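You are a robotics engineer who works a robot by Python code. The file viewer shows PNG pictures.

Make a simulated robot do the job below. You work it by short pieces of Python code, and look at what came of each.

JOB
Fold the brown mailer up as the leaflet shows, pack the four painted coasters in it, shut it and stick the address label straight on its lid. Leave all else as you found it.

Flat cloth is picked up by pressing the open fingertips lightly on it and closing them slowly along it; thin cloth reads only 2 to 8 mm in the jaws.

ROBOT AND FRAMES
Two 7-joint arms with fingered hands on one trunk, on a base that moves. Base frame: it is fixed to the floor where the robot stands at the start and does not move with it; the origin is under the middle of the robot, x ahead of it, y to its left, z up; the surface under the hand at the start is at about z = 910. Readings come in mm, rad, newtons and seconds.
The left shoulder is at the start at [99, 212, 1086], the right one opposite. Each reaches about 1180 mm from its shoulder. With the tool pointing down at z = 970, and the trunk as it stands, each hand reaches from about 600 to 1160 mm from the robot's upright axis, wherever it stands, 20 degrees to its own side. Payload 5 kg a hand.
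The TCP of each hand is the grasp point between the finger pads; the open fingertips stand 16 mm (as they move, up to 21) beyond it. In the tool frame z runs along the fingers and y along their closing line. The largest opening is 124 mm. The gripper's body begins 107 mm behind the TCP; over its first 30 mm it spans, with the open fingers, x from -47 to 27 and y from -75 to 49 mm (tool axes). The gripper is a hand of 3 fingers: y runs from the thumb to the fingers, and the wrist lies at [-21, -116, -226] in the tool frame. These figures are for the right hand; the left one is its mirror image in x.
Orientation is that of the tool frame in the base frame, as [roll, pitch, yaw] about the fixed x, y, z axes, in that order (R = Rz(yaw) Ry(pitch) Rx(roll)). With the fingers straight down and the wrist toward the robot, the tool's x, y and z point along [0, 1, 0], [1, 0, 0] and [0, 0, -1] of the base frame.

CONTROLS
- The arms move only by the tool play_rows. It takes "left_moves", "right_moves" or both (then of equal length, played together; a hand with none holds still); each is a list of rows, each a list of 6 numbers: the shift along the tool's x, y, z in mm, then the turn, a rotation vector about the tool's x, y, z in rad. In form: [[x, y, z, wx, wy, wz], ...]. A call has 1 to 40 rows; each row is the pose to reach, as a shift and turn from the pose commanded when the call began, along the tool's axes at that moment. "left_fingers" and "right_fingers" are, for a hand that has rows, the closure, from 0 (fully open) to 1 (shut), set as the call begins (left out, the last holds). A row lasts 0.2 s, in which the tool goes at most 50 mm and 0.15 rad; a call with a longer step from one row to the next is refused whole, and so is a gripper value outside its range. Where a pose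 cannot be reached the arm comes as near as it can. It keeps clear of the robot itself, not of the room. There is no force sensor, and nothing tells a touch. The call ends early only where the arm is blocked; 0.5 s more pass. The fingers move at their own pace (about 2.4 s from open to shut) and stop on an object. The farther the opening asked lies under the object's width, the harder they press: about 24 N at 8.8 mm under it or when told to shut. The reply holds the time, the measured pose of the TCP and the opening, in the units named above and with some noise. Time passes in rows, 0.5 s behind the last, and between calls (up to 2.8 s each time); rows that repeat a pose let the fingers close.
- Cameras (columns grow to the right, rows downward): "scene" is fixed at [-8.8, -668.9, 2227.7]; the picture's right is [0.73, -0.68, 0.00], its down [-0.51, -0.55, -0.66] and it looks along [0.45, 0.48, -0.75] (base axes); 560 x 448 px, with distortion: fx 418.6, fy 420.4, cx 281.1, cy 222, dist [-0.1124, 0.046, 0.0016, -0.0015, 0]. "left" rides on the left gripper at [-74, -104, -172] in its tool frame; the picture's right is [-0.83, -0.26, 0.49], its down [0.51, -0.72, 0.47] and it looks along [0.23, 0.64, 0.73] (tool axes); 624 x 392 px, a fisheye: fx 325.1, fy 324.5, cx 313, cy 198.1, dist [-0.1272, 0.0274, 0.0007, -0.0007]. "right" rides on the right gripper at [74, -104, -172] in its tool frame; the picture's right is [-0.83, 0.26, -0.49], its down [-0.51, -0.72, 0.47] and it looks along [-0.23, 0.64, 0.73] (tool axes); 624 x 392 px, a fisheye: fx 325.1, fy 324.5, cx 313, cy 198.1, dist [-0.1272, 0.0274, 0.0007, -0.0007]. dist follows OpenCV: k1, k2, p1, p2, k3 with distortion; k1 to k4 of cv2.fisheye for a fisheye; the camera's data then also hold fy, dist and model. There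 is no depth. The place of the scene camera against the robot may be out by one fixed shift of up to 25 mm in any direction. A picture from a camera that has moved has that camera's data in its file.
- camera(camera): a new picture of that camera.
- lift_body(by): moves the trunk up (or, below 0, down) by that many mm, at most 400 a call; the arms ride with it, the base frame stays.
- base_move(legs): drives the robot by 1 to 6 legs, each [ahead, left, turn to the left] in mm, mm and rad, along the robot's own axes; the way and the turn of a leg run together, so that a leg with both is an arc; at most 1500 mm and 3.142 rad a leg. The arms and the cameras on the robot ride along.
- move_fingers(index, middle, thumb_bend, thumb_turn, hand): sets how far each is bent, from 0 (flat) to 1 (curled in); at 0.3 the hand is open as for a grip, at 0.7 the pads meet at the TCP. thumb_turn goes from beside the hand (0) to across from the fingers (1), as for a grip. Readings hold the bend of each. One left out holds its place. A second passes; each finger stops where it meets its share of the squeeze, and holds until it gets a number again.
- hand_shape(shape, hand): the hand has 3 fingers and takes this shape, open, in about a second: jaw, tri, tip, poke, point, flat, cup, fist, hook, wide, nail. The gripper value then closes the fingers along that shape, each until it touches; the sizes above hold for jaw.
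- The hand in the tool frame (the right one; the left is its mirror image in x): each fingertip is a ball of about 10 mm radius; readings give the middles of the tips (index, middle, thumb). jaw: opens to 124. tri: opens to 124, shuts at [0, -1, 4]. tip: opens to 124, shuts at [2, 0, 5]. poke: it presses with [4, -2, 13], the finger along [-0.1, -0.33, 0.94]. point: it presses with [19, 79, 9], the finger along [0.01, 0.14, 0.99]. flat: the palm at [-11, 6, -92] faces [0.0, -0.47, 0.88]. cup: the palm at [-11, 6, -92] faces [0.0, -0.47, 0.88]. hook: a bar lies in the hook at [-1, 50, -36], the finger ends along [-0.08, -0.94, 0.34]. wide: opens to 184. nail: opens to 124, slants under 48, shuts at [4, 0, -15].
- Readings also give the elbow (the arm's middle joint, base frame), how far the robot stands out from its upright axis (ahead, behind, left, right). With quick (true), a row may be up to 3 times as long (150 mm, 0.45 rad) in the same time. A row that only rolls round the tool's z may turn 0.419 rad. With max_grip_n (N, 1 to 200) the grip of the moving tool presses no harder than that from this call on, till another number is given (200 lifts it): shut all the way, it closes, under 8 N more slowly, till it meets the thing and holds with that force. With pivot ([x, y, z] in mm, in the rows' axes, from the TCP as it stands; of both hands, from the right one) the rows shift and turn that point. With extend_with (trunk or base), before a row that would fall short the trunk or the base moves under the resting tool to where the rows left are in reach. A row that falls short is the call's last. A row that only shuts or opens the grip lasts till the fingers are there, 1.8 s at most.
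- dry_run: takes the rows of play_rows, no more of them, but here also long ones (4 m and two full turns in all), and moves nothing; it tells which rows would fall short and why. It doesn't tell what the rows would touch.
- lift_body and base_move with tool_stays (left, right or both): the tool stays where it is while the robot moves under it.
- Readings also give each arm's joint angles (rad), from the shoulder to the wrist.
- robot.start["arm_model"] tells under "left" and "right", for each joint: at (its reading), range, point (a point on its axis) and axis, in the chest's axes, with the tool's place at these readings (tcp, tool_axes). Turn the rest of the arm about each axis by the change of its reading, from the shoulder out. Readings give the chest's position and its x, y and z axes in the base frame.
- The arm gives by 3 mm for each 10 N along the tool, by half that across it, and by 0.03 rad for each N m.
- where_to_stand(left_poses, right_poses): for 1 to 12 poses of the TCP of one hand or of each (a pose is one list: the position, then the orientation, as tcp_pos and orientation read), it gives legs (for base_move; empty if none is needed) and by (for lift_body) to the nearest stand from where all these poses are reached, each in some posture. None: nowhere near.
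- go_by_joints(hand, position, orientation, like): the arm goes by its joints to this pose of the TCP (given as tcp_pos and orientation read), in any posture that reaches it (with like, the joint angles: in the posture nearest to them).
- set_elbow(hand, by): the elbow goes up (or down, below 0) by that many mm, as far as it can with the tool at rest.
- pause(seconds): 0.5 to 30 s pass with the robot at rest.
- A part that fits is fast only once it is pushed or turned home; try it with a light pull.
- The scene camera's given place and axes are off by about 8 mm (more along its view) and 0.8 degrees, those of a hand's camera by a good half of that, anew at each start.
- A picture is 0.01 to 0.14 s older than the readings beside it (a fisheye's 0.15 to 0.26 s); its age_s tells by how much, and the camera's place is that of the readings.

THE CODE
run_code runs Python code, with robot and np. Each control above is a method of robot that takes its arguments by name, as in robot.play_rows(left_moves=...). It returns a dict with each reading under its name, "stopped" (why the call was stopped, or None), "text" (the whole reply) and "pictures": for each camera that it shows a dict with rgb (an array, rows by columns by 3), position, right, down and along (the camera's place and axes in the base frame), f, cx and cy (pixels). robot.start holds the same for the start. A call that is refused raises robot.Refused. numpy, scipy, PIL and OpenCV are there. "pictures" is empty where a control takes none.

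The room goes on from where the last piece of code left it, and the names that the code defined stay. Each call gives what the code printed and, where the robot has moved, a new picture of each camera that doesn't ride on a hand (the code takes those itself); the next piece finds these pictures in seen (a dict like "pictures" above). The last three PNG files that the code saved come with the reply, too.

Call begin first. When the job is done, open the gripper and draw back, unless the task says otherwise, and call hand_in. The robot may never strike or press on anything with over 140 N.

Request:
begin()

```text
The code runs in /workdir/runs/start0.
time_s: 0.0
left_tcp_pos: [665.2, 169.4, 1165.7]
left_orientation: [3.14, -0.001, 1.57]
left_gripper_width: 123.5
left_shape: jaw
left_bend: [0.3, 0.3, 0.3, 0.97]
left_fingertips: [[-9.0, 70.9, 3.7], [15.6, 71.4, 5.3], [0.2, -71.8, 2.3]]
left_joint angles: [2.356, 0.843, -1.026, 2.037, 1.351, -1.855, 1.073]
left_elbow: [433.8, 548.9, 1157.6]
right_tcp_pos: [580.0, -379.2, 1108.7]
right_orientation: [-3.142, 0.001, 1.571]
right_gripper_width: 123.7
right_shape: jaw
right_bend: [0.3, 0.3, 0.3, 0.97]
right_fingertips: [[9.3, 70.6, 3.7], [-16.3, 71.8, 5.1], [-0.4, -71.9, 2.0]]
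right_joint angles: [0.747, 1.904, 0.323, 2.204, -1.468, 1.218, -2.386]
right_elbow: [114.9, -663.1, 1254.4]
trunk travel left (down, up): [-275.0, 288.0]
robot x, y, heading: [-4.0, 0.8, 0.005]
stands out: [762.0, 297.0, 639.0, 754.0]
chest position: [82.7, -0.0, 1099.0]
chest axes: [[0.8074, 0.0, -0.59], [0.0, 1.0, 0.0], [0.59, 0.0, 0.8074]]
at 0 s; pictures: scene
```

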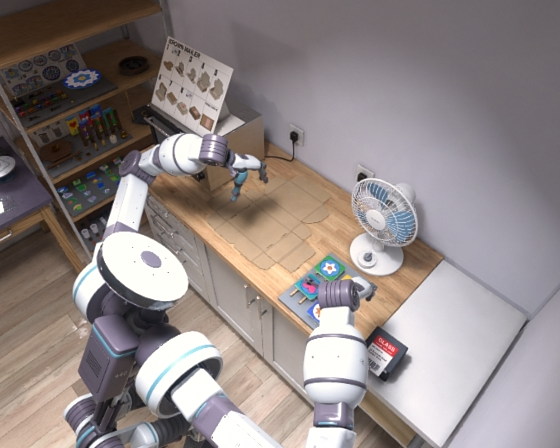

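```python
from PIL import Image
import cv2, json
print(robot.start.keys())
for k,v in robot.start.items():
    if k not in ('pictures','text'): print(k, v)
def save(p,name,scale=2):
    im=Image.fromarray(p['rgb']); im=im.resize((int(im.width*scale),int(im.height*scale)),Image.LANCZOS); im.save(name)
L=robot.camera(camera='left'); R=robot.camera(camera='right')
print(L['text'])
print({k:v for k,v in L['pictures']['left'].items() if k!='rgb'})
save(L['pictures']['left'],'l.png'); save(R['pictures']['right'],'r.png'); save(robot.start['pictures']['scene'],'s.png',3)
```

```text
dict_keys(['stopped', 'text', 'time_s', 'left_tcp_pos', 'left_orientation', 'left_gripper_width', 'left_shape', 'left_bend', 'left_fingertips', 'left_joint angles', 'left_elbow', 'right_tcp_pos', 'right_orientation', 'right_gripper_width', 'right_shape', 'right_bend', 'right_fingertips', 'right_joint angles', 'right_elbow', 'trunk travel left (down, up)', 'robot x, y, heading', 'stands out', 'chest position', 'chest axes', 'pictures', 'arm_model'])
stopped None
time_s 0.0
left_tcp_pos [665.2, 169.4, 1165.7]
left_orientation [3.14, -0.001, 1.57]
left_gripper_width 123.5
left_shape jaw
left_bend [0.3, 0.3, 0.3, 0.97]
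left_fingertips [[-9.0, 70.9, 3.7], [15.6, 71.4, 5.3], [0.2, -71.8, 2.3]]
left_joint angles [2.356, 0.843, -1.026, 2.037, 1.351, -1.855, 1.073]
left_elbow [433.8, 548.9, 1157.6]
right_tcp_pos [580.0, -379.2, 1108.7]
right_orientation [-3.142, 0.001, 1.571]
right_gripper_width 123.7
right_shape jaw
right_bend [0.3, 0.3, 0.3, 0.97]
right_fingertips [[9.3, 70.6, 3.7], [-16.3, 71.8, 5.1], [-0.4, -71.9, 2.0]]
right_joint angles [0.747, 1.904, 0.323, 2.204, -1.468, 1.218, -2.386]
right_elbow [114.9, -663.1, 1254.4]
trunk travel left (down, up) [-275.0, 288.0]
robot x, y, heading [-4.0, 0.8, 0.005]
stands out [762.0, 297.0, 639.0, 754.0]
chest position [82.7, -0.0, 1099.0]
chest axes [[0.8074, 0.0, -0.59], [0.0, 1.0, 0.0], [0.59, 0.0, 0.8074]]
arm_model {'left': {'at': [2.35672, 0.84334, -1.02643, 2.03732, 1.35019, -1.85459, 1.07408], 'range': [[-1.15192, 2.96706], [-0.40143, 2.56563], [-2.56563, 2.56563], [0.03491, 2.51327], [-2.86234, 2.86234], [-2.00713, 2.00713], [-3.00197, 3.00197]], 'point': [[20.0, 127.9, 0.0], [20.0, 211.7, 0.0], [87.4, 318.9, 67.5], [247.9, 548.6, 254.4], [245.2, 444.1, 356.1], [204.6, 190.6, 511.9], [257.2, 190.6, 496.0]], 'axis': [[0.0, -1.0, 0.0], [-0.7074, 0.0, 0.7068], [-0.47, -0.7468, -0.4705], [0.8785, -0.3444, -0.331], [0.1354, 0.844, -0.519], [-0.2547, -0.4766, -0.8414], [-0.9571, -0.0001, 0.2897]], 'slides': [False, False, False, False, False, False, False], 'tcp': [431.1, 169.3, 398.2], 'tool_axes': [[-0.0001, 1.0, -0.0001], [0.8074, 0.0001, 0.59], [0.59, 0.0, -0.8074]]}, 'right': {'at': [0.74648, 1.90468, 0.32271, 2.20435, -1.46747, 1.21772, -2.38656], 'range': [[-1.15192, 2.96706], [-0.40143, 2.56563], [-2.56563, 2.56563], [0.03491, 2.51327], [-2.86234, 2.86234], [-2.00713, 2.00713], [-3.00197, 3.00197]], 'point': [[20.0, -128.0, 0.0], [20.0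, -211.7, 0.0], [-11.9, -347.3, 34.5], [-68.7, -660.0, 146.1], [10.0, -594.3, 249.7], [168.8, -401.2, 416.0], [221.5, -401.1, 400.1]], 'axis': [[0.0, -1.0, 0.0], [-0.7341, 0.0, -0.679], [-0.2225, -0.9448, 0.2405], [-0.8413, 0.3107, 0.4424], [0.5288, 0.6431, 0.5539], [-0.1985, 0.7282, -0.6559], [0.9571, 0.0001, -0.2897]], 'slides': [False, False, False, False, False, False, False], 'tcp': [395.4, -379.8, 302.3], 'tool_axes': [[0.0, 1.0, 0.0001], [0.8074, 0.0, 0.5901], [0.5901, 0.0001, -0.8074]]}}
taken
{'position': array([ 562.9,   94.4, 1338.7]), 'right': array([-0.2625, -0.8294, -0.4932]), 'down': array([-0.7209,  0.5083, -0.4711]), 'along': array([ 0.6413,  0.2319, -0.7314]), 'f': 325.1, 'cx': 313.0, 'cy': 198.1, 'fy': 324.5, 'dist': array([-0.1272,  0.0274,  0.0007, -0.0007]), 'model': 'fisheye', 'age_s': 0.238}
at 0 s; pictures: l.png, r.png, s.png
```

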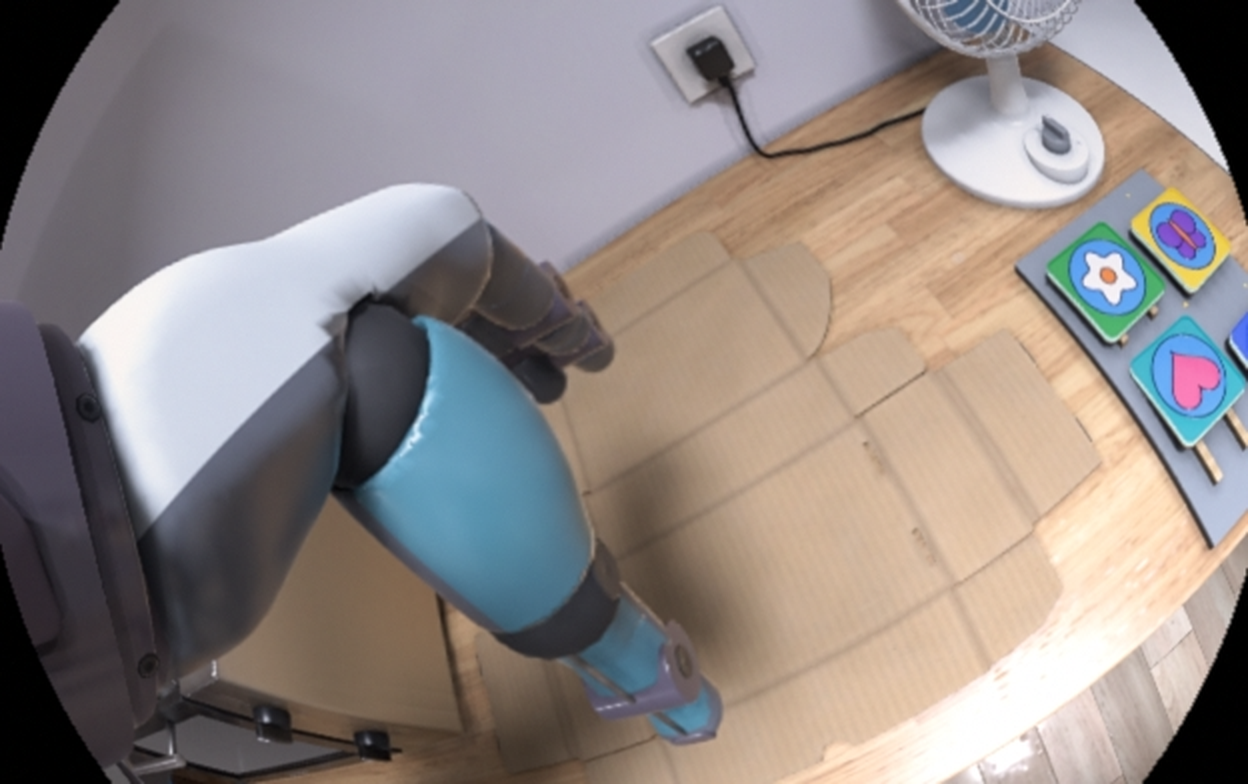

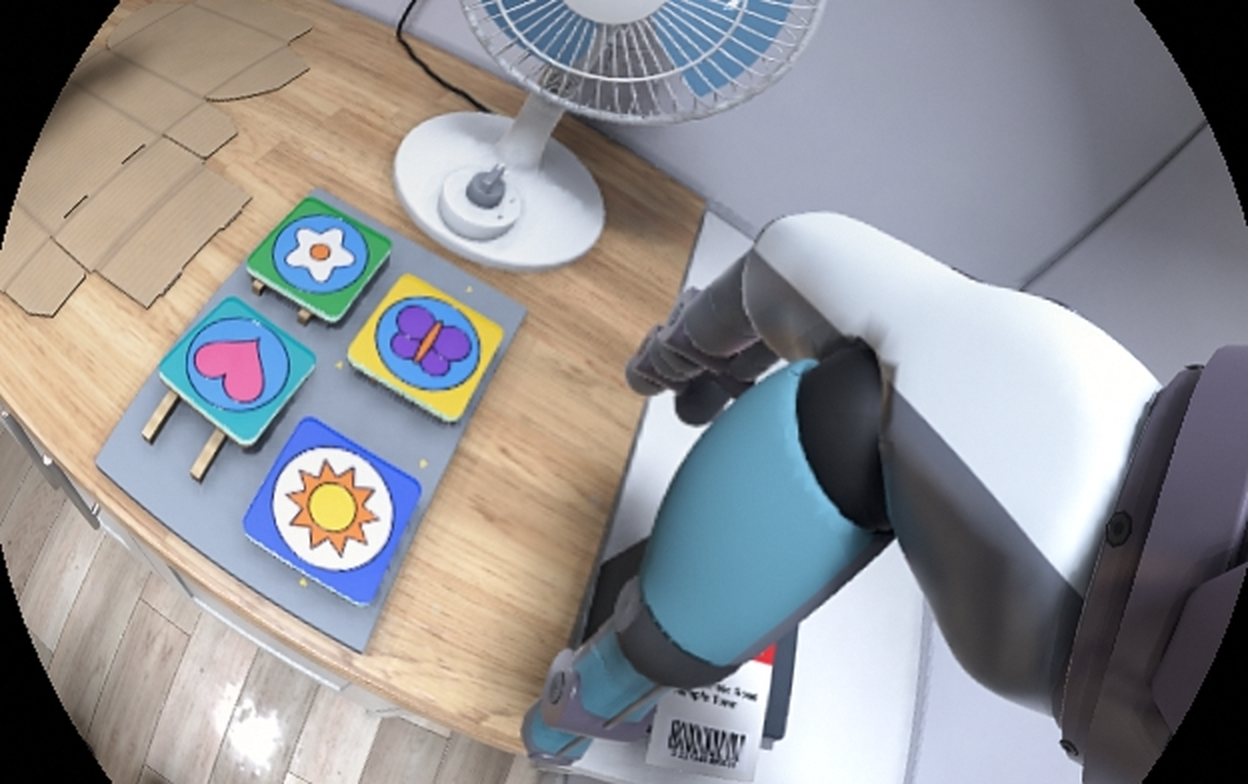

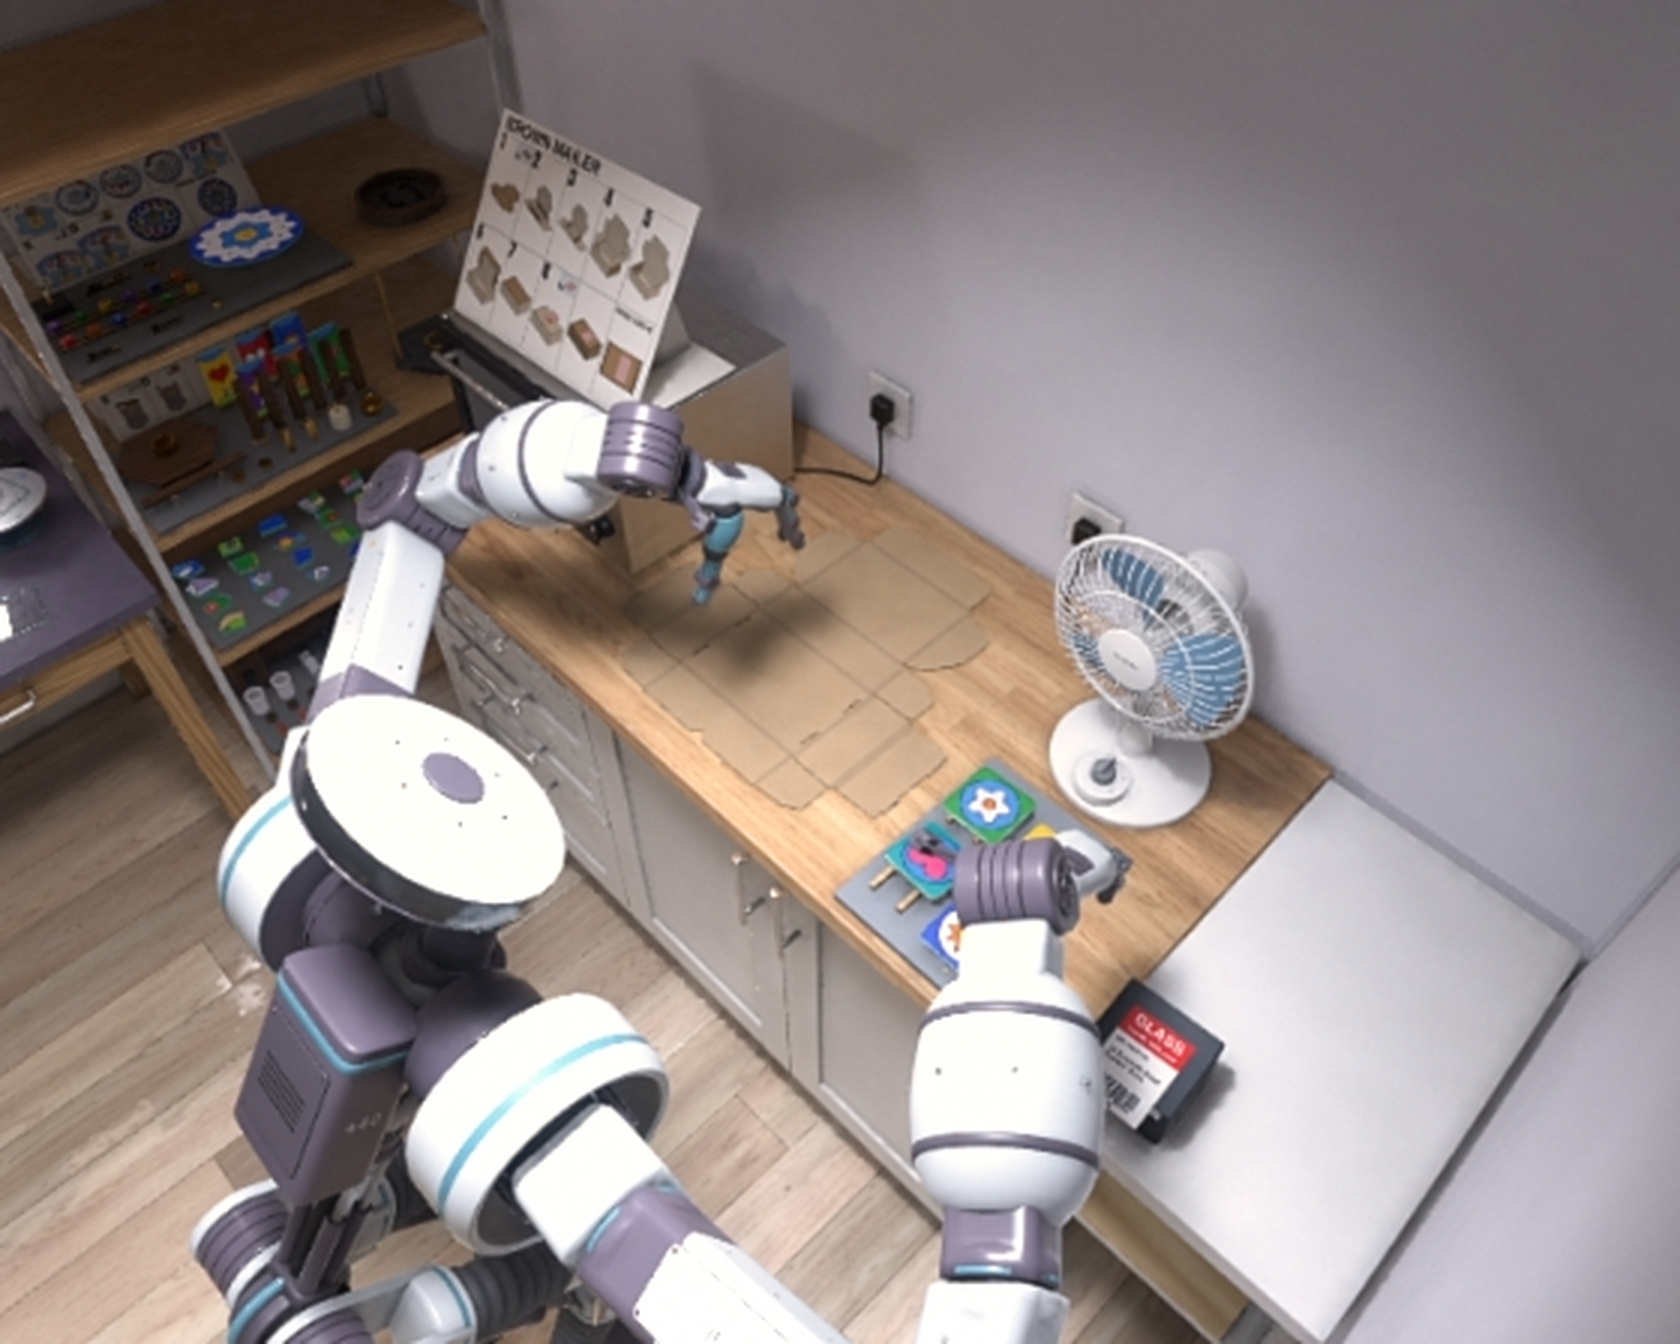

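```python
from scipy.spatial.transform import Rotation as Rot, Slerp
import time
np.set_printoptions(precision=3,suppress=True,linewidth=160)
def Rm(o): return Rot.from_euler('xyz',o).as_matrix()
def eul(R): return Rot.from_matrix(R).as_euler('xyz')
def unit(v): v=np.array(v,float); return v/np.linalg.norm(v)
def camR(p): 
    M=np.array([p['right'],p['down'],p['along']],float); u,s,vt=np.linalg.svd(M); return u@vt
def proj(p,P):
    P=np.atleast_2d(np.array(P,float)); X=(P-p['position'])@camR(p).T
    d=p['dist']
    if p.get('model')=='fisheye':
        r=np.hypot(X[:,0],X[:,1])+1e-9; th=np.arctan2(r,X[:,2]); td=th*(1+d[0]*th**2+d[1]*th**4+d[2]*th**6+d[3]*th**8)
        x=X[:,0]/r*td; y=X[:,1]/r*td
        bad=th>1.35; x[bad]=-50; y[bad]=-50
    else:
        a=X[:,0]/X[:,2]; b=X[:,1]/X[:,2]; r2=a*a+b*b; k=1+d[0]*r2+d[1]*r2**2+d[4]*r2**3
        x=a*k+2*d[2]*a*b+d[3]*(r2+2*a*a); y=b*k+d[2]*(r2+2*b*b)+2*d[3]*a*b
    return np.c_[x*p['f']+p['cx'],y*p['fy']+p['cy']]
def ray(p,uv):
    uv=np.atleast_2d(np.array(uv,float)); d=p['dist']
    K=np.array([[p['f'],0,p['cx']],[0,p['fy'],p['cy']],[0,0,1]])
    if p.get('model')=='fisheye':
        x=(uv[:,0]-p['cx'])/p['f']; y=(uv[:,1]-p['cy'])/p['fy']; td=np.hypot(x,y)+1e-12; th=td.copy()
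        for i in range(30): th=td/(1+d[0]*th**2+d[1]*th**4+d[2]*th**6+d[3]*th**8)
        X=np.c_[x/td*np.sin(th),y/td*np.sin(th),np.cos(th)]
    else:
        n=cv2.undistortPoints(uv.reshape(-1,1,2),K,np.array(d,float)).reshape(-1,2); X=np.c_[n,np.ones(len(n))]
    X=X@camR(p); return X/np.linalg.norm(X,axis=1)[:,None]
def onz(p,uv,z):
    r=ray(p,uv); t=(z-p['position'][2])/r[:,2]; return p['position']+r*t[:,None]
def tri(obs):
    A=np.zeros((3,3)); b=np.zeros(3)
    for p,uv in obs:
        r=ray(p,uv)[0]; M=np.eye(3)-np.outer(r,r); A+=M; b+=M@p['position']
    X=np.linalg.solve(A,b); 
    return X,[float(np.linalg.norm(np.cross(X-p['position'],ray(p,uv)[0]))) for p,uv in obs]
def topview(p,z,x0,x1,y0,y1,s=2,grid=50,name=None):
    # picture up = +x, picture left = +y
    xs=np.arange(x1,x0,-1/s); ys=np.arange(y1,y0,-1/s)
    Y,X=np.meshgrid(ys,xs); P=np.c_[X.ravel(),Y.ravel(),np.full(X.size,z)]
    uv=proj(p,P).reshape(X.shape+(2,)).astype(np.float32)
    im=cv2.remap(p['rgb'],uv[...,0],uv[...,1],cv2.INTER_CUBIC)
    if grid:
        im=im.copy()
        for x in np.arange(np.ceil(x0/grid)*grid,x1,grid):
            r=int((x1-x)*s); cv2.putText(im,str(int(x)),(2,r-2),0,0.4,(255,0,0),1)
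            for y in np.arange(np.ceil(y0/grid)*grid,y1,grid):
                c=int((y1-y)*s); cv2.drawMarker(im,(c,r),(255,0,0),cv2.MARKER_CROSS,6,1)
        for y in np.arange(np.ceil(y0/grid)*grid,y1,grid):
            c=int((y1-y)*s); cv2.putText(im,str(int(y)),(c-12,12),0,0.4,(255,0,0),1)
    if name: Image.fromarray(im).save(name)
    return im
S0=robot.start['pictures']['scene']; L0=L['pictures']['left']; R0=R['pictures']['right']
print({k:v for k,v in S0.items() if k!='rgb'})
topview(S0,910,350,1100,-800,700,s=1,name='a.png'); topview(L0,910,400,1100,-450,450,s=1.5,name='b.png');
topview(R0,910,400,1000,-700,100,s=1.5,name='c.png');
for uv in [(507,110),(700,208),(640,400),(455,310)]:
    print(onz(S0,np.array(uv)/3,1150),onz(S0,np.array(uv)/3,1400))
```

```text
{'position': array([  -8.8, -668.9, 2227.7]), 'right': array([ 0.731, -0.682,  0.   ]), 'down': array([-0.514, -0.551, -0.657]), 'along': array([ 0.448,  0.48 , -0.754]), 'f': 418.6, 'cx': 281.1, 'cy': 222.0, 'fy': 420.4, 'dist': array([-0.112,  0.046,  0.002, -0.002,  0.   ]), 'model': 'radial', 'age_s': 0.056}
[[1127.757 1505.156 1150.   ]] [[ 864.104 1000.828 1400.   ]]
[[1157.851  940.349 1150.   ]] [[ 887.216  567.043 1400.   ]]
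[[ 760.007  575.273 1150.   ]] [[ 581.662  286.655 1400.   ]]
[[ 689.329  961.028 1150.   ]] [[ 527.38   582.925 1400.   ]]
at 0 s; pictures: a.png, b.png, c.png
```

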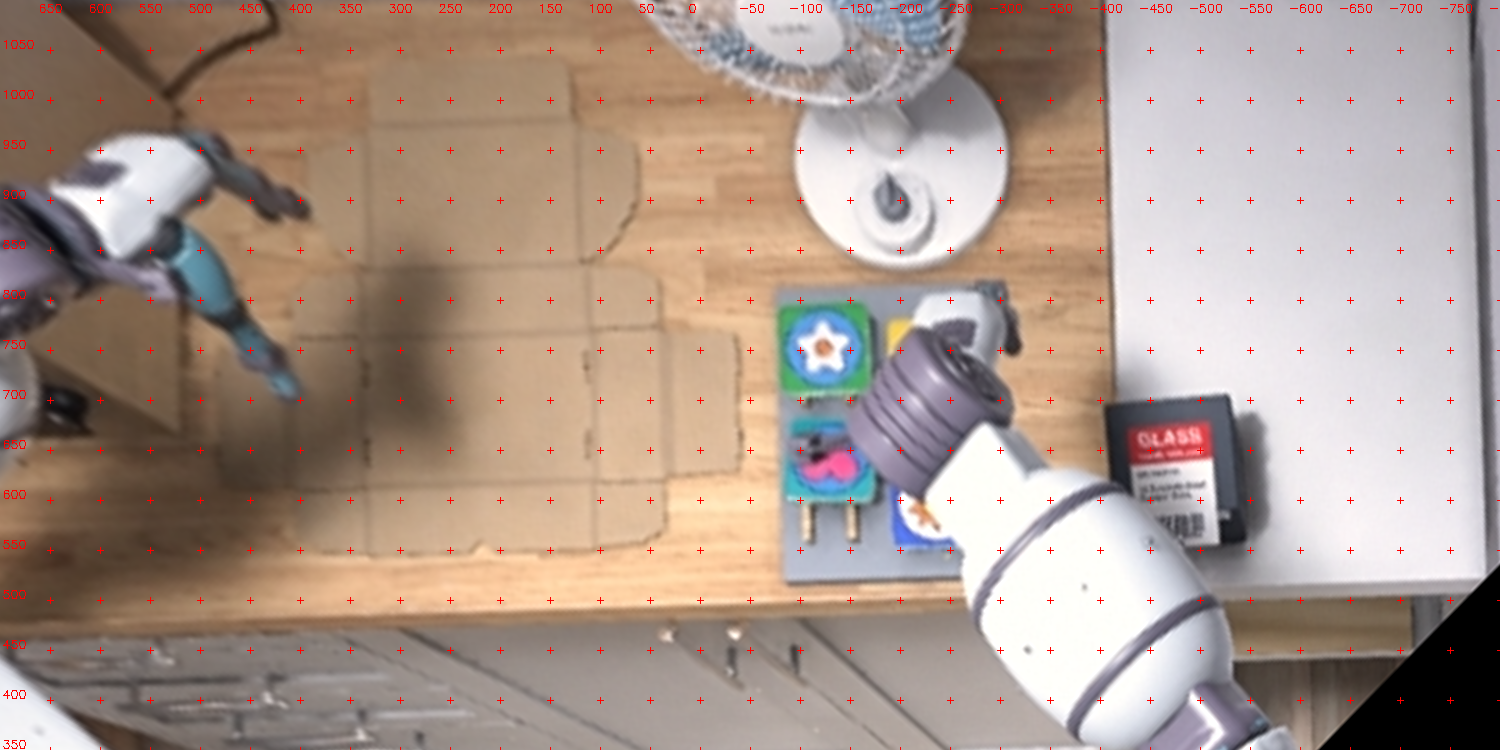

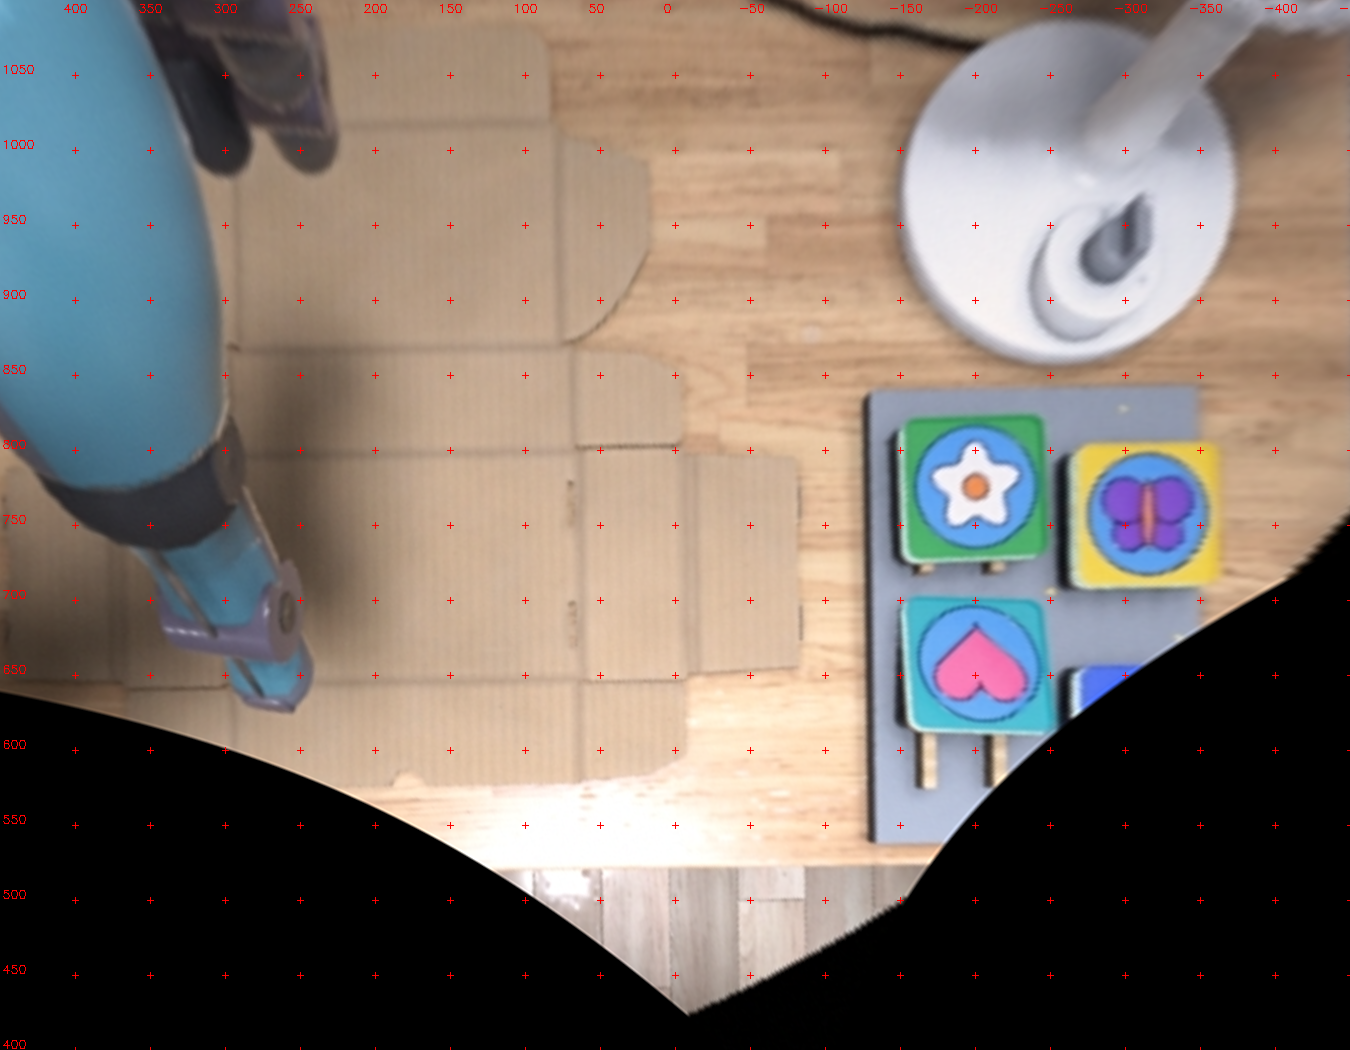

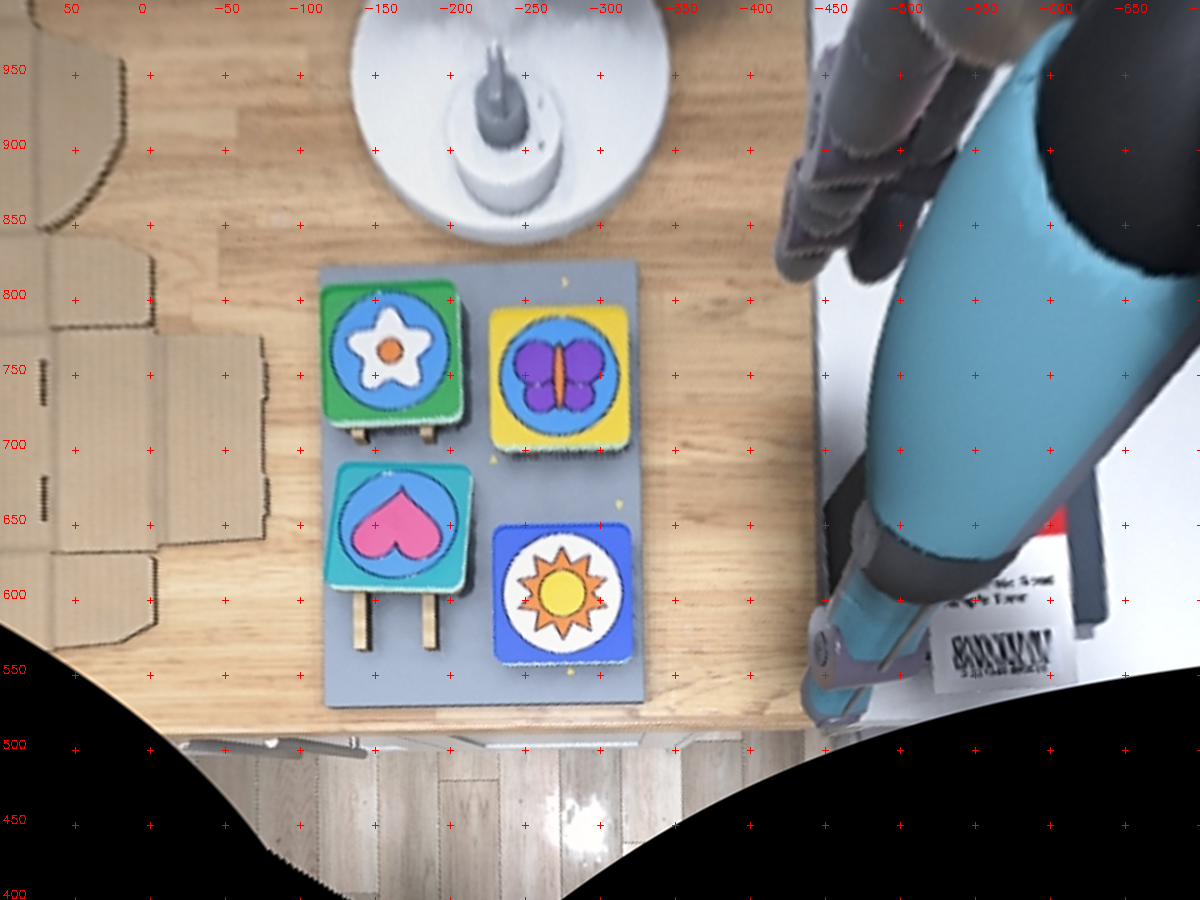

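```python
RD=np.array([[0,1,0],[1,0,0],[0,0,-1]],float).T   # fingers down, wrist toward the robot
def Rx(a): return Rot.from_euler('x',a,degrees=True).as_matrix()
def Ry(a): return Rot.from_euler('y',a,degrees=True).as_matrix()
def Rz(a): return Rot.from_euler('z',a,degrees=True).as_matrix()
ST=dict(robot.start)
CMD={h:(np.array(ST[h+'_tcp_pos'],float),Rm(ST[h+'_orientation'])) for h in('left','right')}
def upd(r):
    global ST
    ST.update({k:v for k,v in r.items() if k!='pictures'}); return r
def meas(h): return np.array(ST[h+'_tcp_pos'],float),Rm(ST[h+'_orientation'])
def sync(*hs):
    for h in hs or ('left','right'): CMD[h]=meas(h)
def interp(a,b,n):
    rv=Rot.from_matrix(a[1].T@b[1]).as_rotvec()
    return [(a[0]+(b[0]-a[0])*k/n, a[1]@Rot.from_rotvec(rv*k/n).as_matrix()) for k in range(1,n+1)]
def nsteps(a,b,v,w):
    return max(1,int(np.ceil(np.linalg.norm(b[0]-a[0])/v)),int(np.ceil(Rot.from_matrix(a[1].T@b[1]).magnitude()/w)))
def rows_of(c,poses): return [list(map(float,np.r_[c[1].T@(p-c[0]),Rot.from_matrix(c[1].T@R).as_rotvec()])) for p,R in poses]
def report(h):
    p,R=meas(h); c=CMD[h]
    return f"{h}: pos {p.round(1)} err {(p-c[0]).round(1)} rot err {np.degrees(Rot.from_matrix(R@c[1].T).as_rotvec()).round(1)} w {ST[h+'_gripper_width']} elbow {ST[h+'_elbow']}"
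def play(paths,fingers={},quiet=False,**kw):
    n=max(len(v) for v in paths.values()); paths={h:list(v)+[v[-1]]*(n-len(v)) for h,v in paths.items()}
    i=0
    while i<n:
        # keep the total turn of one call under 2.5 rad
        j=min(n,i+40)
        for h,v in paths.items():
            for k in range(i+1,j):
                if Rot.from_matrix(CMD[h][1].T@v[k][1]).magnitude()>2.5: j=min(j,k); break
        a={h+'_moves':rows_of(CMD[h],v[i:j]) for h,v in paths.items()}
        if i==0: a.update({h+'_fingers':float(f) for h,f in fingers.items()})
        r=upd(robot.play_rows(**a,**kw))
        if r['stopped']:
            print('STOPPED',r['stopped']); print(r['text']); sync(*paths.keys()); return False
        for h,v in paths.items(): CMD[h]=v[j-1]
        i=j
    extra=[l for l in r['text'].split('\n') if l and not any(l.startswith(k) for k in robot.start.keys())]
    if extra: print('NOTE',extra)
    if not quiet:
        for h in paths: print(report(h))
    return True
def mkpath(start,wps,v=40,w=0.13):
    out=[]; c=start
    for p,R in wps:
        t=(c[0] if p is None else np.array(p,float), c[1] if R is None else R)
        out+=interp(c,t,nsteps(c,t,v,w)); c=t
    return out
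def go(h,p=None,R=None,v=40,w=0.13,f=None,**kw):
    return play({h:mkpath(CMD[h],[(p,R)],v,w)},{} if f is None else {h:f},**kw)
def via(h,wps,v=40,w=0.13,f=None,**kw):
    return play({h:mkpath(CMD[h],wps,v,w)},{} if f is None else {h:f},**kw)
def go2(l,r,v=40,w=0.13,fl=None,fr=None,**kw):
    t={h:(CMD[h][0] if x[0] is None else np.array(x[0],float),CMD[h][1] if x[1] is None else x[1]) for h,x in(('left',l),('right',r))}
    n=max(nsteps(CMD[h],t[h],v,w) for h in t)
    return play({h:interp(CMD[h],t[h],n) for h in t},{h:f for h,f in(('left',fl),('right',fr)) if f is not None},**kw)
def dry(h,wps):
    r=robot.dry_run(**{h+'_moves':rows_of(CMD[h],[(np.array(p,float),R) for p,R in wps])}); return r['text']
PICS=[]
def cam(c,name=None,scale=2):
    p=robot.camera(camera=c)['pictures'][c]; p['cam']=c
    if c!='scene': p['tcp']=meas(c)
    PICS.append(p); p['id']=len(PICS)-1
    if name: save(p,name,scale)
    return p
Rl=Rz(25)@Ry(-25)@RD
print(dry('left',[((640,250,1350),RD),((560,480,1420),Rl)]))
```

```text
every row is in reach
left fingertips at the last pose, as now bent (base frame): [[624.0, 500.0, 1446.0], [614.0, 523.0, 1445.0], [502.0, 453.0, 1387.0]]
at 0 s; pictures: scene
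```

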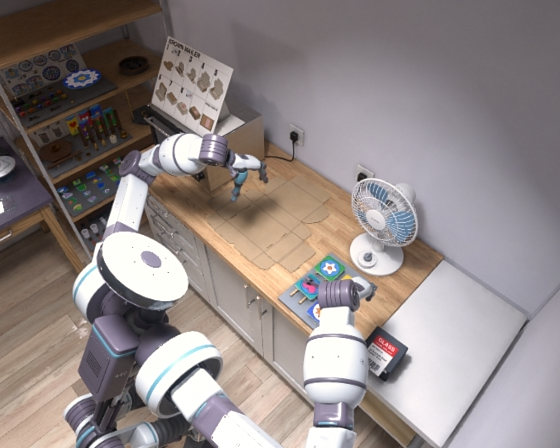

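```python
print(onz(S0,np.array([150,600])/3,750), onz(S0,np.array([250,720])/3,300), onz(S0,np.array([445,565])/3,910))
via('left',[((620,200,1380),RD),((520,400,1430),Rl)])
p=cam('left','a.png')
```

```text
[[ 114.751 1179.955  750.   ]] [[ 169.96  1267.276  300.   ]] [[471.402 730.155 910.   ]]
NOTE ['left hand out of reach, approached as far as the arm can: row 11 (row 11: joint 1, 6 at its end (1 is at the shoulder); short by 30.0 mm and 0.087 rad)', "left joints allow a turn about the tool's z of: [2.094, 0.0]"]
left: pos [ 554.1  344.7 1413.9] err [ 34.1 -55.3 -16.1] rot err [-1.9  6.8 -7.4] w 123.7 elbow [283.3, 609.1, 1278.5]
at 3 s; pictures: scene, a.png
```

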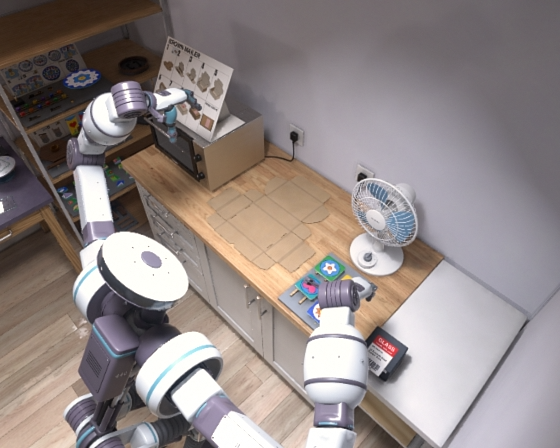

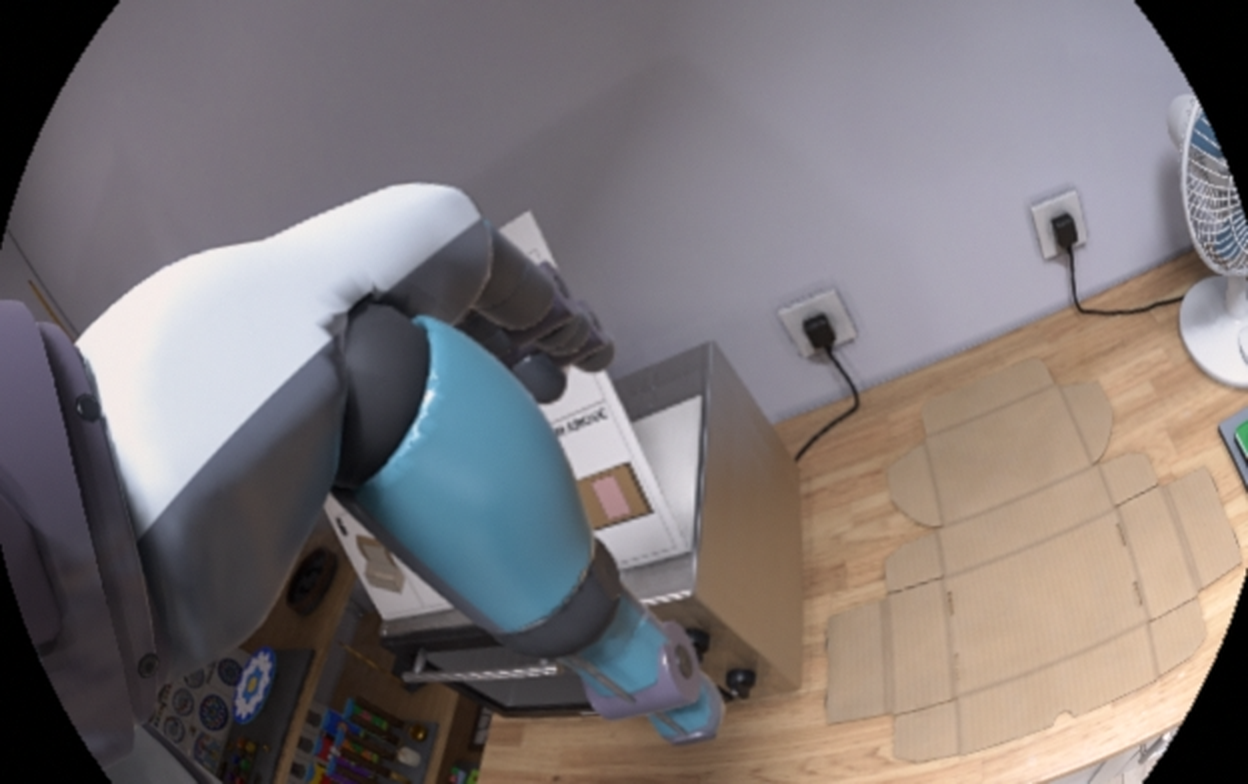

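```python
sync('left'); L1=p; S1=seen['scene']
save(S1,'s.png',3)
for nm,a,b in [('leaf TR',(700,208),(530,212)),('leaf BR',(635,412),(688,551)),('leaf BL',(452,312),(383,618)),('oven top back R',(790,347),(712,343)),('oven bot front R',(632,570),(800,687))]:
    print(nm,tri([(S0,np.array(a)/3),(L1,np.array(b)/2)]))
AM=robot.start['arm_model']
def fk(h,q,chest=None,full=False):
    m=AM[h]; T=np.eye(3); t=np.zeros(3); pts=[]; axs=[]
    for i in range(7):
        a=unit(m['axis'][i]); pt=np.array(m['point'][i]); pts.append(T@pt+t); axs.append(T@a)
        Ri=Rot.from_rotvec(a*(q[i]-m['at'][i])).as_matrix()
        t=T@(pt-Ri@pt)+t; T=T@Ri
    p=T@np.array(m['tcp'])+t; R=T@np.array(m['tool_axes']).T
    cp,cR=chest or (np.array(ST['chest position']),np.array(ST['chest axes']).T)
    if full: return cR@p+cp,cR@R,np.array(pts)@cR.T+cp,np.array(axs)@cR.T
    return cR@p+cp,cR@R
for h in('left','right'):
    print(fk(h,ST[h+'_joint angles'],full=True), meas(h), ST[h+'_joint angles'])
print(ST['chest position'],ST['chest axes'],ST['robot x, y, heading'])
```

```text
leaf TR (array([ 808.676,  447.88 , 1465.331]), [12.294846604403844, 12.294846604404105])
leaf BR (array([ 642.27 ,  401.394, 1286.416]), [1.364576244136827, 1.3645762441368197])
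leaf BL (array([ 692.223,  916.061, 1174.336]), [25.495023188184437, 25.49502318818453])
oven top back R (array([ 922.966,  436.772, 1229.821]), [0.7262084460894991, 0.7262084460896632])
oven bot front R (array([ 640.685,  438.568, 1008.052]), [17.14843820665891, 17.148438206658934])
(array([ 553.905,  345.432, 1413.127]), array([[-0.299,  0.909,  0.29 ],
       [ 0.954,  0.281,  0.104],
       [ 0.013,  0.308, -0.951]]), array([[  98.244,  128.4  , 1085.507],
       [  98.244,  212.2  , 1085.515],
       [ 150.236,  336.47 , 1134.954],
       [ 283.203,  609.838, 1280.013],
       [ 324.178,  529.799, 1394.843],
       [ 376.945,  309.758, 1592.283],
       [ 419.738,  323.62 , 1560.72 ]]), array([[ 0.   , -1.   , -0.   ],
       [-0.689, -0.   ,  0.725],
       [-0.363, -0.866, -0.345],
       [ 0.875, -0.19 , -0.445],
       [-0.176,  0.733, -0.658],
       [-0.282, -0.677, -0.679],
       [-0.779, -0.252,  0.575]])) (array([ 554.1,  344.7, 1413.9]), array([[-0.301,  0.908,  0.291],
       [ 0.953,  0.283,  0.104],
       [ 0.012,  0.308, -0.951]])) [2.962, 1.047, -1.182, 1.922, 1.386, -2.011, 0.963]
(array([ 579.501, -379.283, 1108.439]), array([[-0.001,  1.   , -0.001],
       [ 1.   ,  0.001, -0.001],
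       [-0.001, -0.001, -1.   ]]), array([[  98.244, -127.5  , 1085.481],
       [  98.244, -211.2  , 1085.473],
       [  92.815, -346.741, 1132.313],
       [ 112.727, -659.29 , 1256.324],
       [ 237.399, -593.601, 1293.535],
       [ 463.781, -400.551, 1334.029],
       [ 496.924, -400.468, 1290.078]]), array([[ 0.   , -1.   , -0.   ],
       [-0.993,  0.   , -0.115],
       [-0.038, -0.944,  0.327],
       [-0.419,  0.312,  0.853],
       [ 0.754,  0.643,  0.135],
       [-0.547,  0.728, -0.412],
       [ 0.601, -0.   , -0.799]])) (array([ 579.8, -379.4, 1108.7]), array([[-0.   ,  1.   ,  0.   ],
       [ 1.   ,  0.   , -0.001],
       [-0.001,  0.   , -1.   ]])) [0.747, 1.906, 0.323, 2.204, -1.466, 1.218, -2.388]
[82.1, 0.5, 1097.3] [[0.8072, 0.0, -0.5903], [0.0, 1.0, 0.0001], [0.5903, -0.0001, 0.8072]] [-4.0, 0.7, 0.005]
at 3 s; pictures: s.png
```

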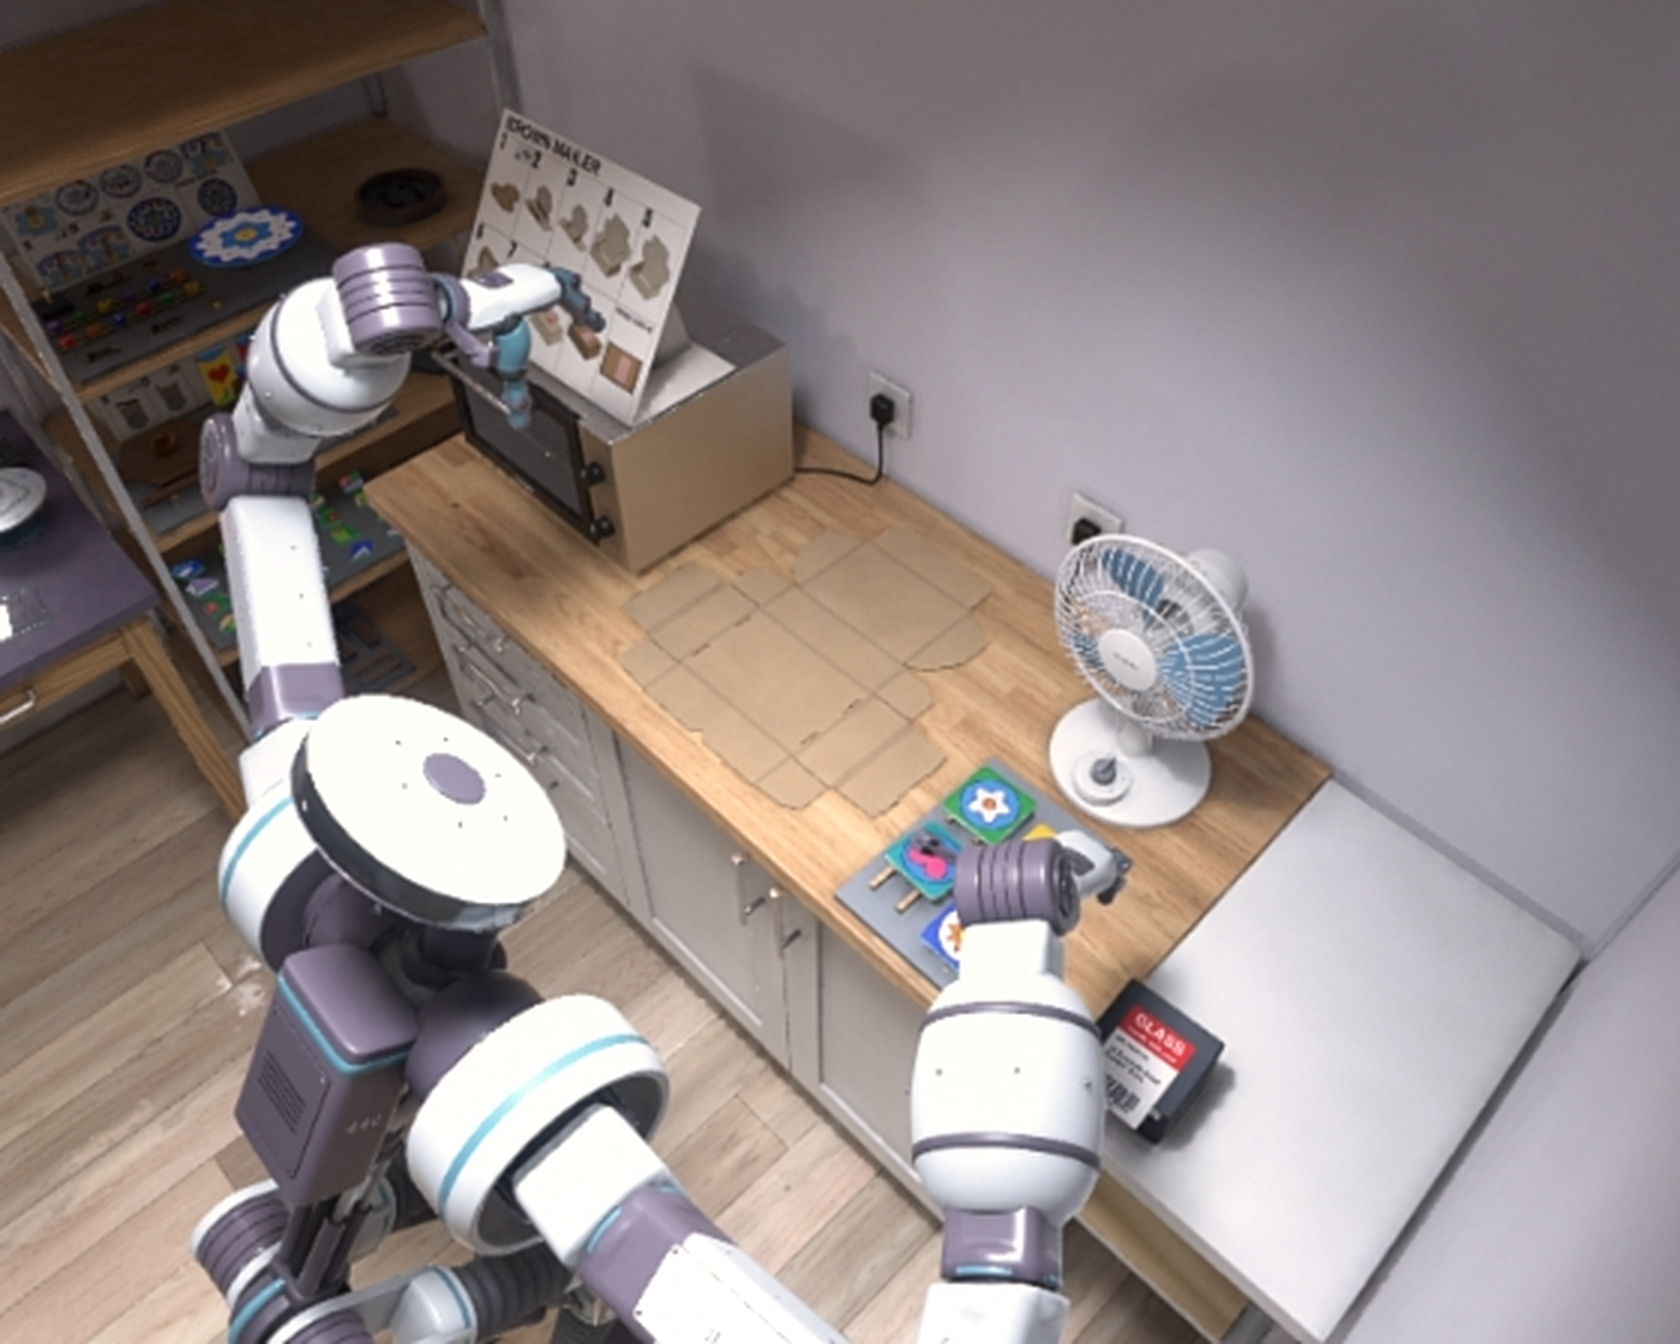

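```python
from scipy.optimize import least_squares
print('oven fr bottom',onz(L1,np.array((800,687))/2,910),'back bottom',onz(L1,np.array((797,450))/2,910))
for z in (1150,1180,1210): print(z,onz(L1,np.array((712,343))/2,z),onz(L1,np.array((692,596))/2,z),onz(L1,np.array((688,551))/2,z+5),onz(L1,np.array((383,618))/2,z+5))
def ik(h,p,R,q0=None,chest=None,margin=0.06):
    rg=np.array(AM[h]['range']); lo=rg[:,0]+margin; hi=rg[:,1]-margin
    q0=np.clip(np.array(ST[h+'_joint angles'] if q0 is None else q0,float),lo+1e-4,hi-1e-4)
    def f(q):
        a,b=fk(h,q,chest); return np.r_[(a-p),Rot.from_matrix(b@R.T).as_rotvec()*300,(q-q0)*0.3]
    def J(q):
        a,b,pts,axs=fk(h,q,chest,True); return np.r_[np.cross(axs,a-pts).T,axs.T*300,np.eye(7)*0.3]
    s=least_squares(f,q0,J,bounds=(lo,hi),max_nfev=60); return s.x,float(np.linalg.norm(s.fun[:6]))
CT={'left':(np.array([-74,-104,-172.]),),'right':(np.array([74,-104,-172.]),)}
for h,pic in(('left',L0),('right',R0)):
    tp,tR=np.array(robot.start[h+'_tcp_pos']),Rm(robot.start[h+'_orientation'])
    CT[h]=(tR.T@(pic['position']-tp),camR(pic)@tR); print(h,CT[h])
def fakecam(h,p,R):
    b=dict(L0 if h=='left' else R0); M=CT[h][1]@R.T
    b.update(position=p+R@CT[h][0],right=M[0],down=M[1],along=M[2]); return b
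def lookpose(h,cpos,target,pix,roll):
    b=fakecam(h,np.zeros(3),np.eye(3)); d=ray(b,pix)[0]; t=unit(np.array(target,float)-cpos)
    # roll 0: the picture's up is the world's up (or ahead, when looking straight down)
    upw=np.array([0.3,0,1.]); upw=unit(upw-t*(upw@t)); upc=-CT[h][1][1]; upc=unit(upc-d*(upc@d))
    R=np.c_[t,upw,np.cross(t,upw)]@np.c_[d,upc,np.cross(d,upc)].T
    R=Rot.from_rotvec(t*np.radians(roll)).as_matrix()@R
    return np.array(cpos,float)-R@CT[h][0],R
qn=np.array(ST['left_joint angles'])
for cp in [(420,620,1480),(400,700,1450),(450,560,1500)]:
  for roll in (-40,-20,0,20,40,60):
    P,R=lookpose('left',np.array(cp,float),(780,710,1320),(450,170),roll)
    q,e=ik('left',P,R); print(cp,roll,P.round(),R[:,2],round(e,1),q.round(2),fk('left',q,full=True)[2][3].round())
```

```text
oven fr bottom [[700.289 476.152 910.   ]] back bottom [[1070.487  482.641  910.   ]]
1150 [[1045.624  488.816 1150.   ]] [[ 700.926  482.018 1150.   ]] [[ 746.143  488.402 1155.   ]] [[ 732.054  945.499 1155.   ]]
1180 [[ 999.085  468.981 1180.   ]] [[ 680.56  462.7  1180.  ]] [[ 722.038  468.345 1185.   ]] [[ 709.033  890.29  1185.   ]]
1210 [[ 952.546  449.147 1210.   ]] [[ 660.193  443.382 1210.   ]] [[ 697.933  448.289 1215.   ]] [[ 686.012  835.082 1215.   ]]
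left (array([ -74.908, -101.964, -173.238]), array([[-0.83 , -0.263,  0.492],
       [ 0.507, -0.722,  0.47 ],
       [ 0.232,  0.64 ,  0.733]]))
right (array([  71.848, -103.015, -172.714]), array([[-0.83 ,  0.262, -0.492],
       [-0.507, -0.722,  0.471],
       [-0.232,  0.641,  0.732]]))
(420, 620, 1480) -40 [ 535.  687. 1312.] [ 0.705 -0.269 -0.656] 0.0 [ 2.89  1.7  -1.28  1.87  1.26 -1.61  1.47] [  72.  691. 1077.]
(420, 620, 1480) -20 [ 534.  721. 1329.] [ 0.62  -0.137 -0.772] 0.0 [ 2.89  1.66 -1.25  1.79  1.2  -1.57  1.07] [  84.  692. 1089.]
(420, 620, 1480) 0 [ 540.  748. 1356.] [ 0.55   0.034 -0.835] 0.0 [ 2.88  1.61 -1.22  1.7   1.16 -1.53  0.68] [ 103.  691. 1106.]
(420, 620, 1480) 20 [ 550.  764. 1389.] [ 0.502  0.222 -0.836] 0.0 [ 2.89  1.54 -1.19  1.62  1.13 -1.49  0.31] [ 127.  689. 1126.]
(420, 620, 1480) 40 [ 565.  768. 1425.] [ 0.483  0.407 -0.776] 0.0 [ 2.91  1.47 -1.18  1.56  1.13 -1.45 -0.04] [ 150.  685. 1147.]
(420, 620, 1480) 60 [ 582.  759. 1458.] [ 0.494  0.564 -0.661] 0.0 [ 2.91  1.41 -1.16  1.53  1.14 -1.42 -0.38] [ 171.  679. 1166.]
(400, 700, 1450) -40 [ 539.  735. 1290.] [ 0.688 -0.436 -0.58 ] 0.0 [ 2.58  1.8  -1.1   1.73  1.53 -1.31  1.22] [  20.  685. 1072.]
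(400, 700, 1450) -20 [ 544.  769. 1306.] [ 0.641 -0.297 -0.708] 0.0 [ 2.91  1.73 -1.33  1.63  1.42 -1.35  0.83] [  62.  690. 1066.]
(400, 700, 1450) 0 [ 552.  796. 1333.] [ 0.61  -0.119 -0.783] 0.0 [ 2.89  1.67 -1.29  1.54  1.4  -1.31  0.45] [  82.  692. 1085.]
(400, 700, 1450) 20 [ 563.  811. 1366.] [ 0.601  0.075 -0.796] 0.0 [ 2.88  1.6  -1.24  1.47  1.39 -1.28  0.09] [ 105.  691. 1106.]
(400, 700, 1450) 40 [ 575.  814. 1402.] [ 0.613  0.263 -0.745] 0.0 [ 2.87  1.54 -1.19  1.42  1.4  -1.26 -0.26] [ 127.  689. 1126.]
(400, 700, 1450) 60 [ 587.  804. 1437.] [ 0.646  0.421 -0.636] 0.0 [ 2.68  1.48 -0.94  1.4   1.39 -1.26 -0.6 ] [ 154.  686. 1138.]
(450, 560, 1500) -40 [ 541.  648. 1327.] [ 0.692 -0.139 -0.708] 0.0 [ 2.86  1.59 -1.23  1.94  1.13 -1.82  1.64] [ 112.  691. 1111.]
(450, 560, 1500) -20 [ 536.  682. 1346.] [ 0.58  -0.02  -0.814] 0.0 [ 2.87  1.56 -1.22  1.86  1.06 -1.79  1.22] [ 121.  690. 1119.]
(450, 560, 1500) 0 [ 539.  708. 1373.] [ 0.48   0.138 -0.866] 0.0 [ 2.89  1.51 -1.2   1.78  1.   -1.74  0.82] [ 137.  688. 1134.]
(450, 560, 1500) 20 [ 549.  725. 1406.] [ 0.403  0.317 -0.859] 0.0 [ 2.91  1.45 -1.2   1.69  0.96 -1.68  0.44] [ 158.  683. 1154.]
(450, 560, 1500) 40 [ 565.  731. 1440.] [ 0.359  0.495 -0.792] 0.0 [ 2.91  1.38 -1.18  1.62  0.95 -1.63  0.08] [ 182.  676. 1175.]
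(450, 560, 1500) 60 [ 586.  724. 1472.] [ 0.353  0.65  -0.674] 0.0 [ 2.91  1.32 -1.16  1.57  0.95 -1.59 -0.26] [ 204.  667. 1194.]
at 3 s; pictures: none, as the robot has not moved
```

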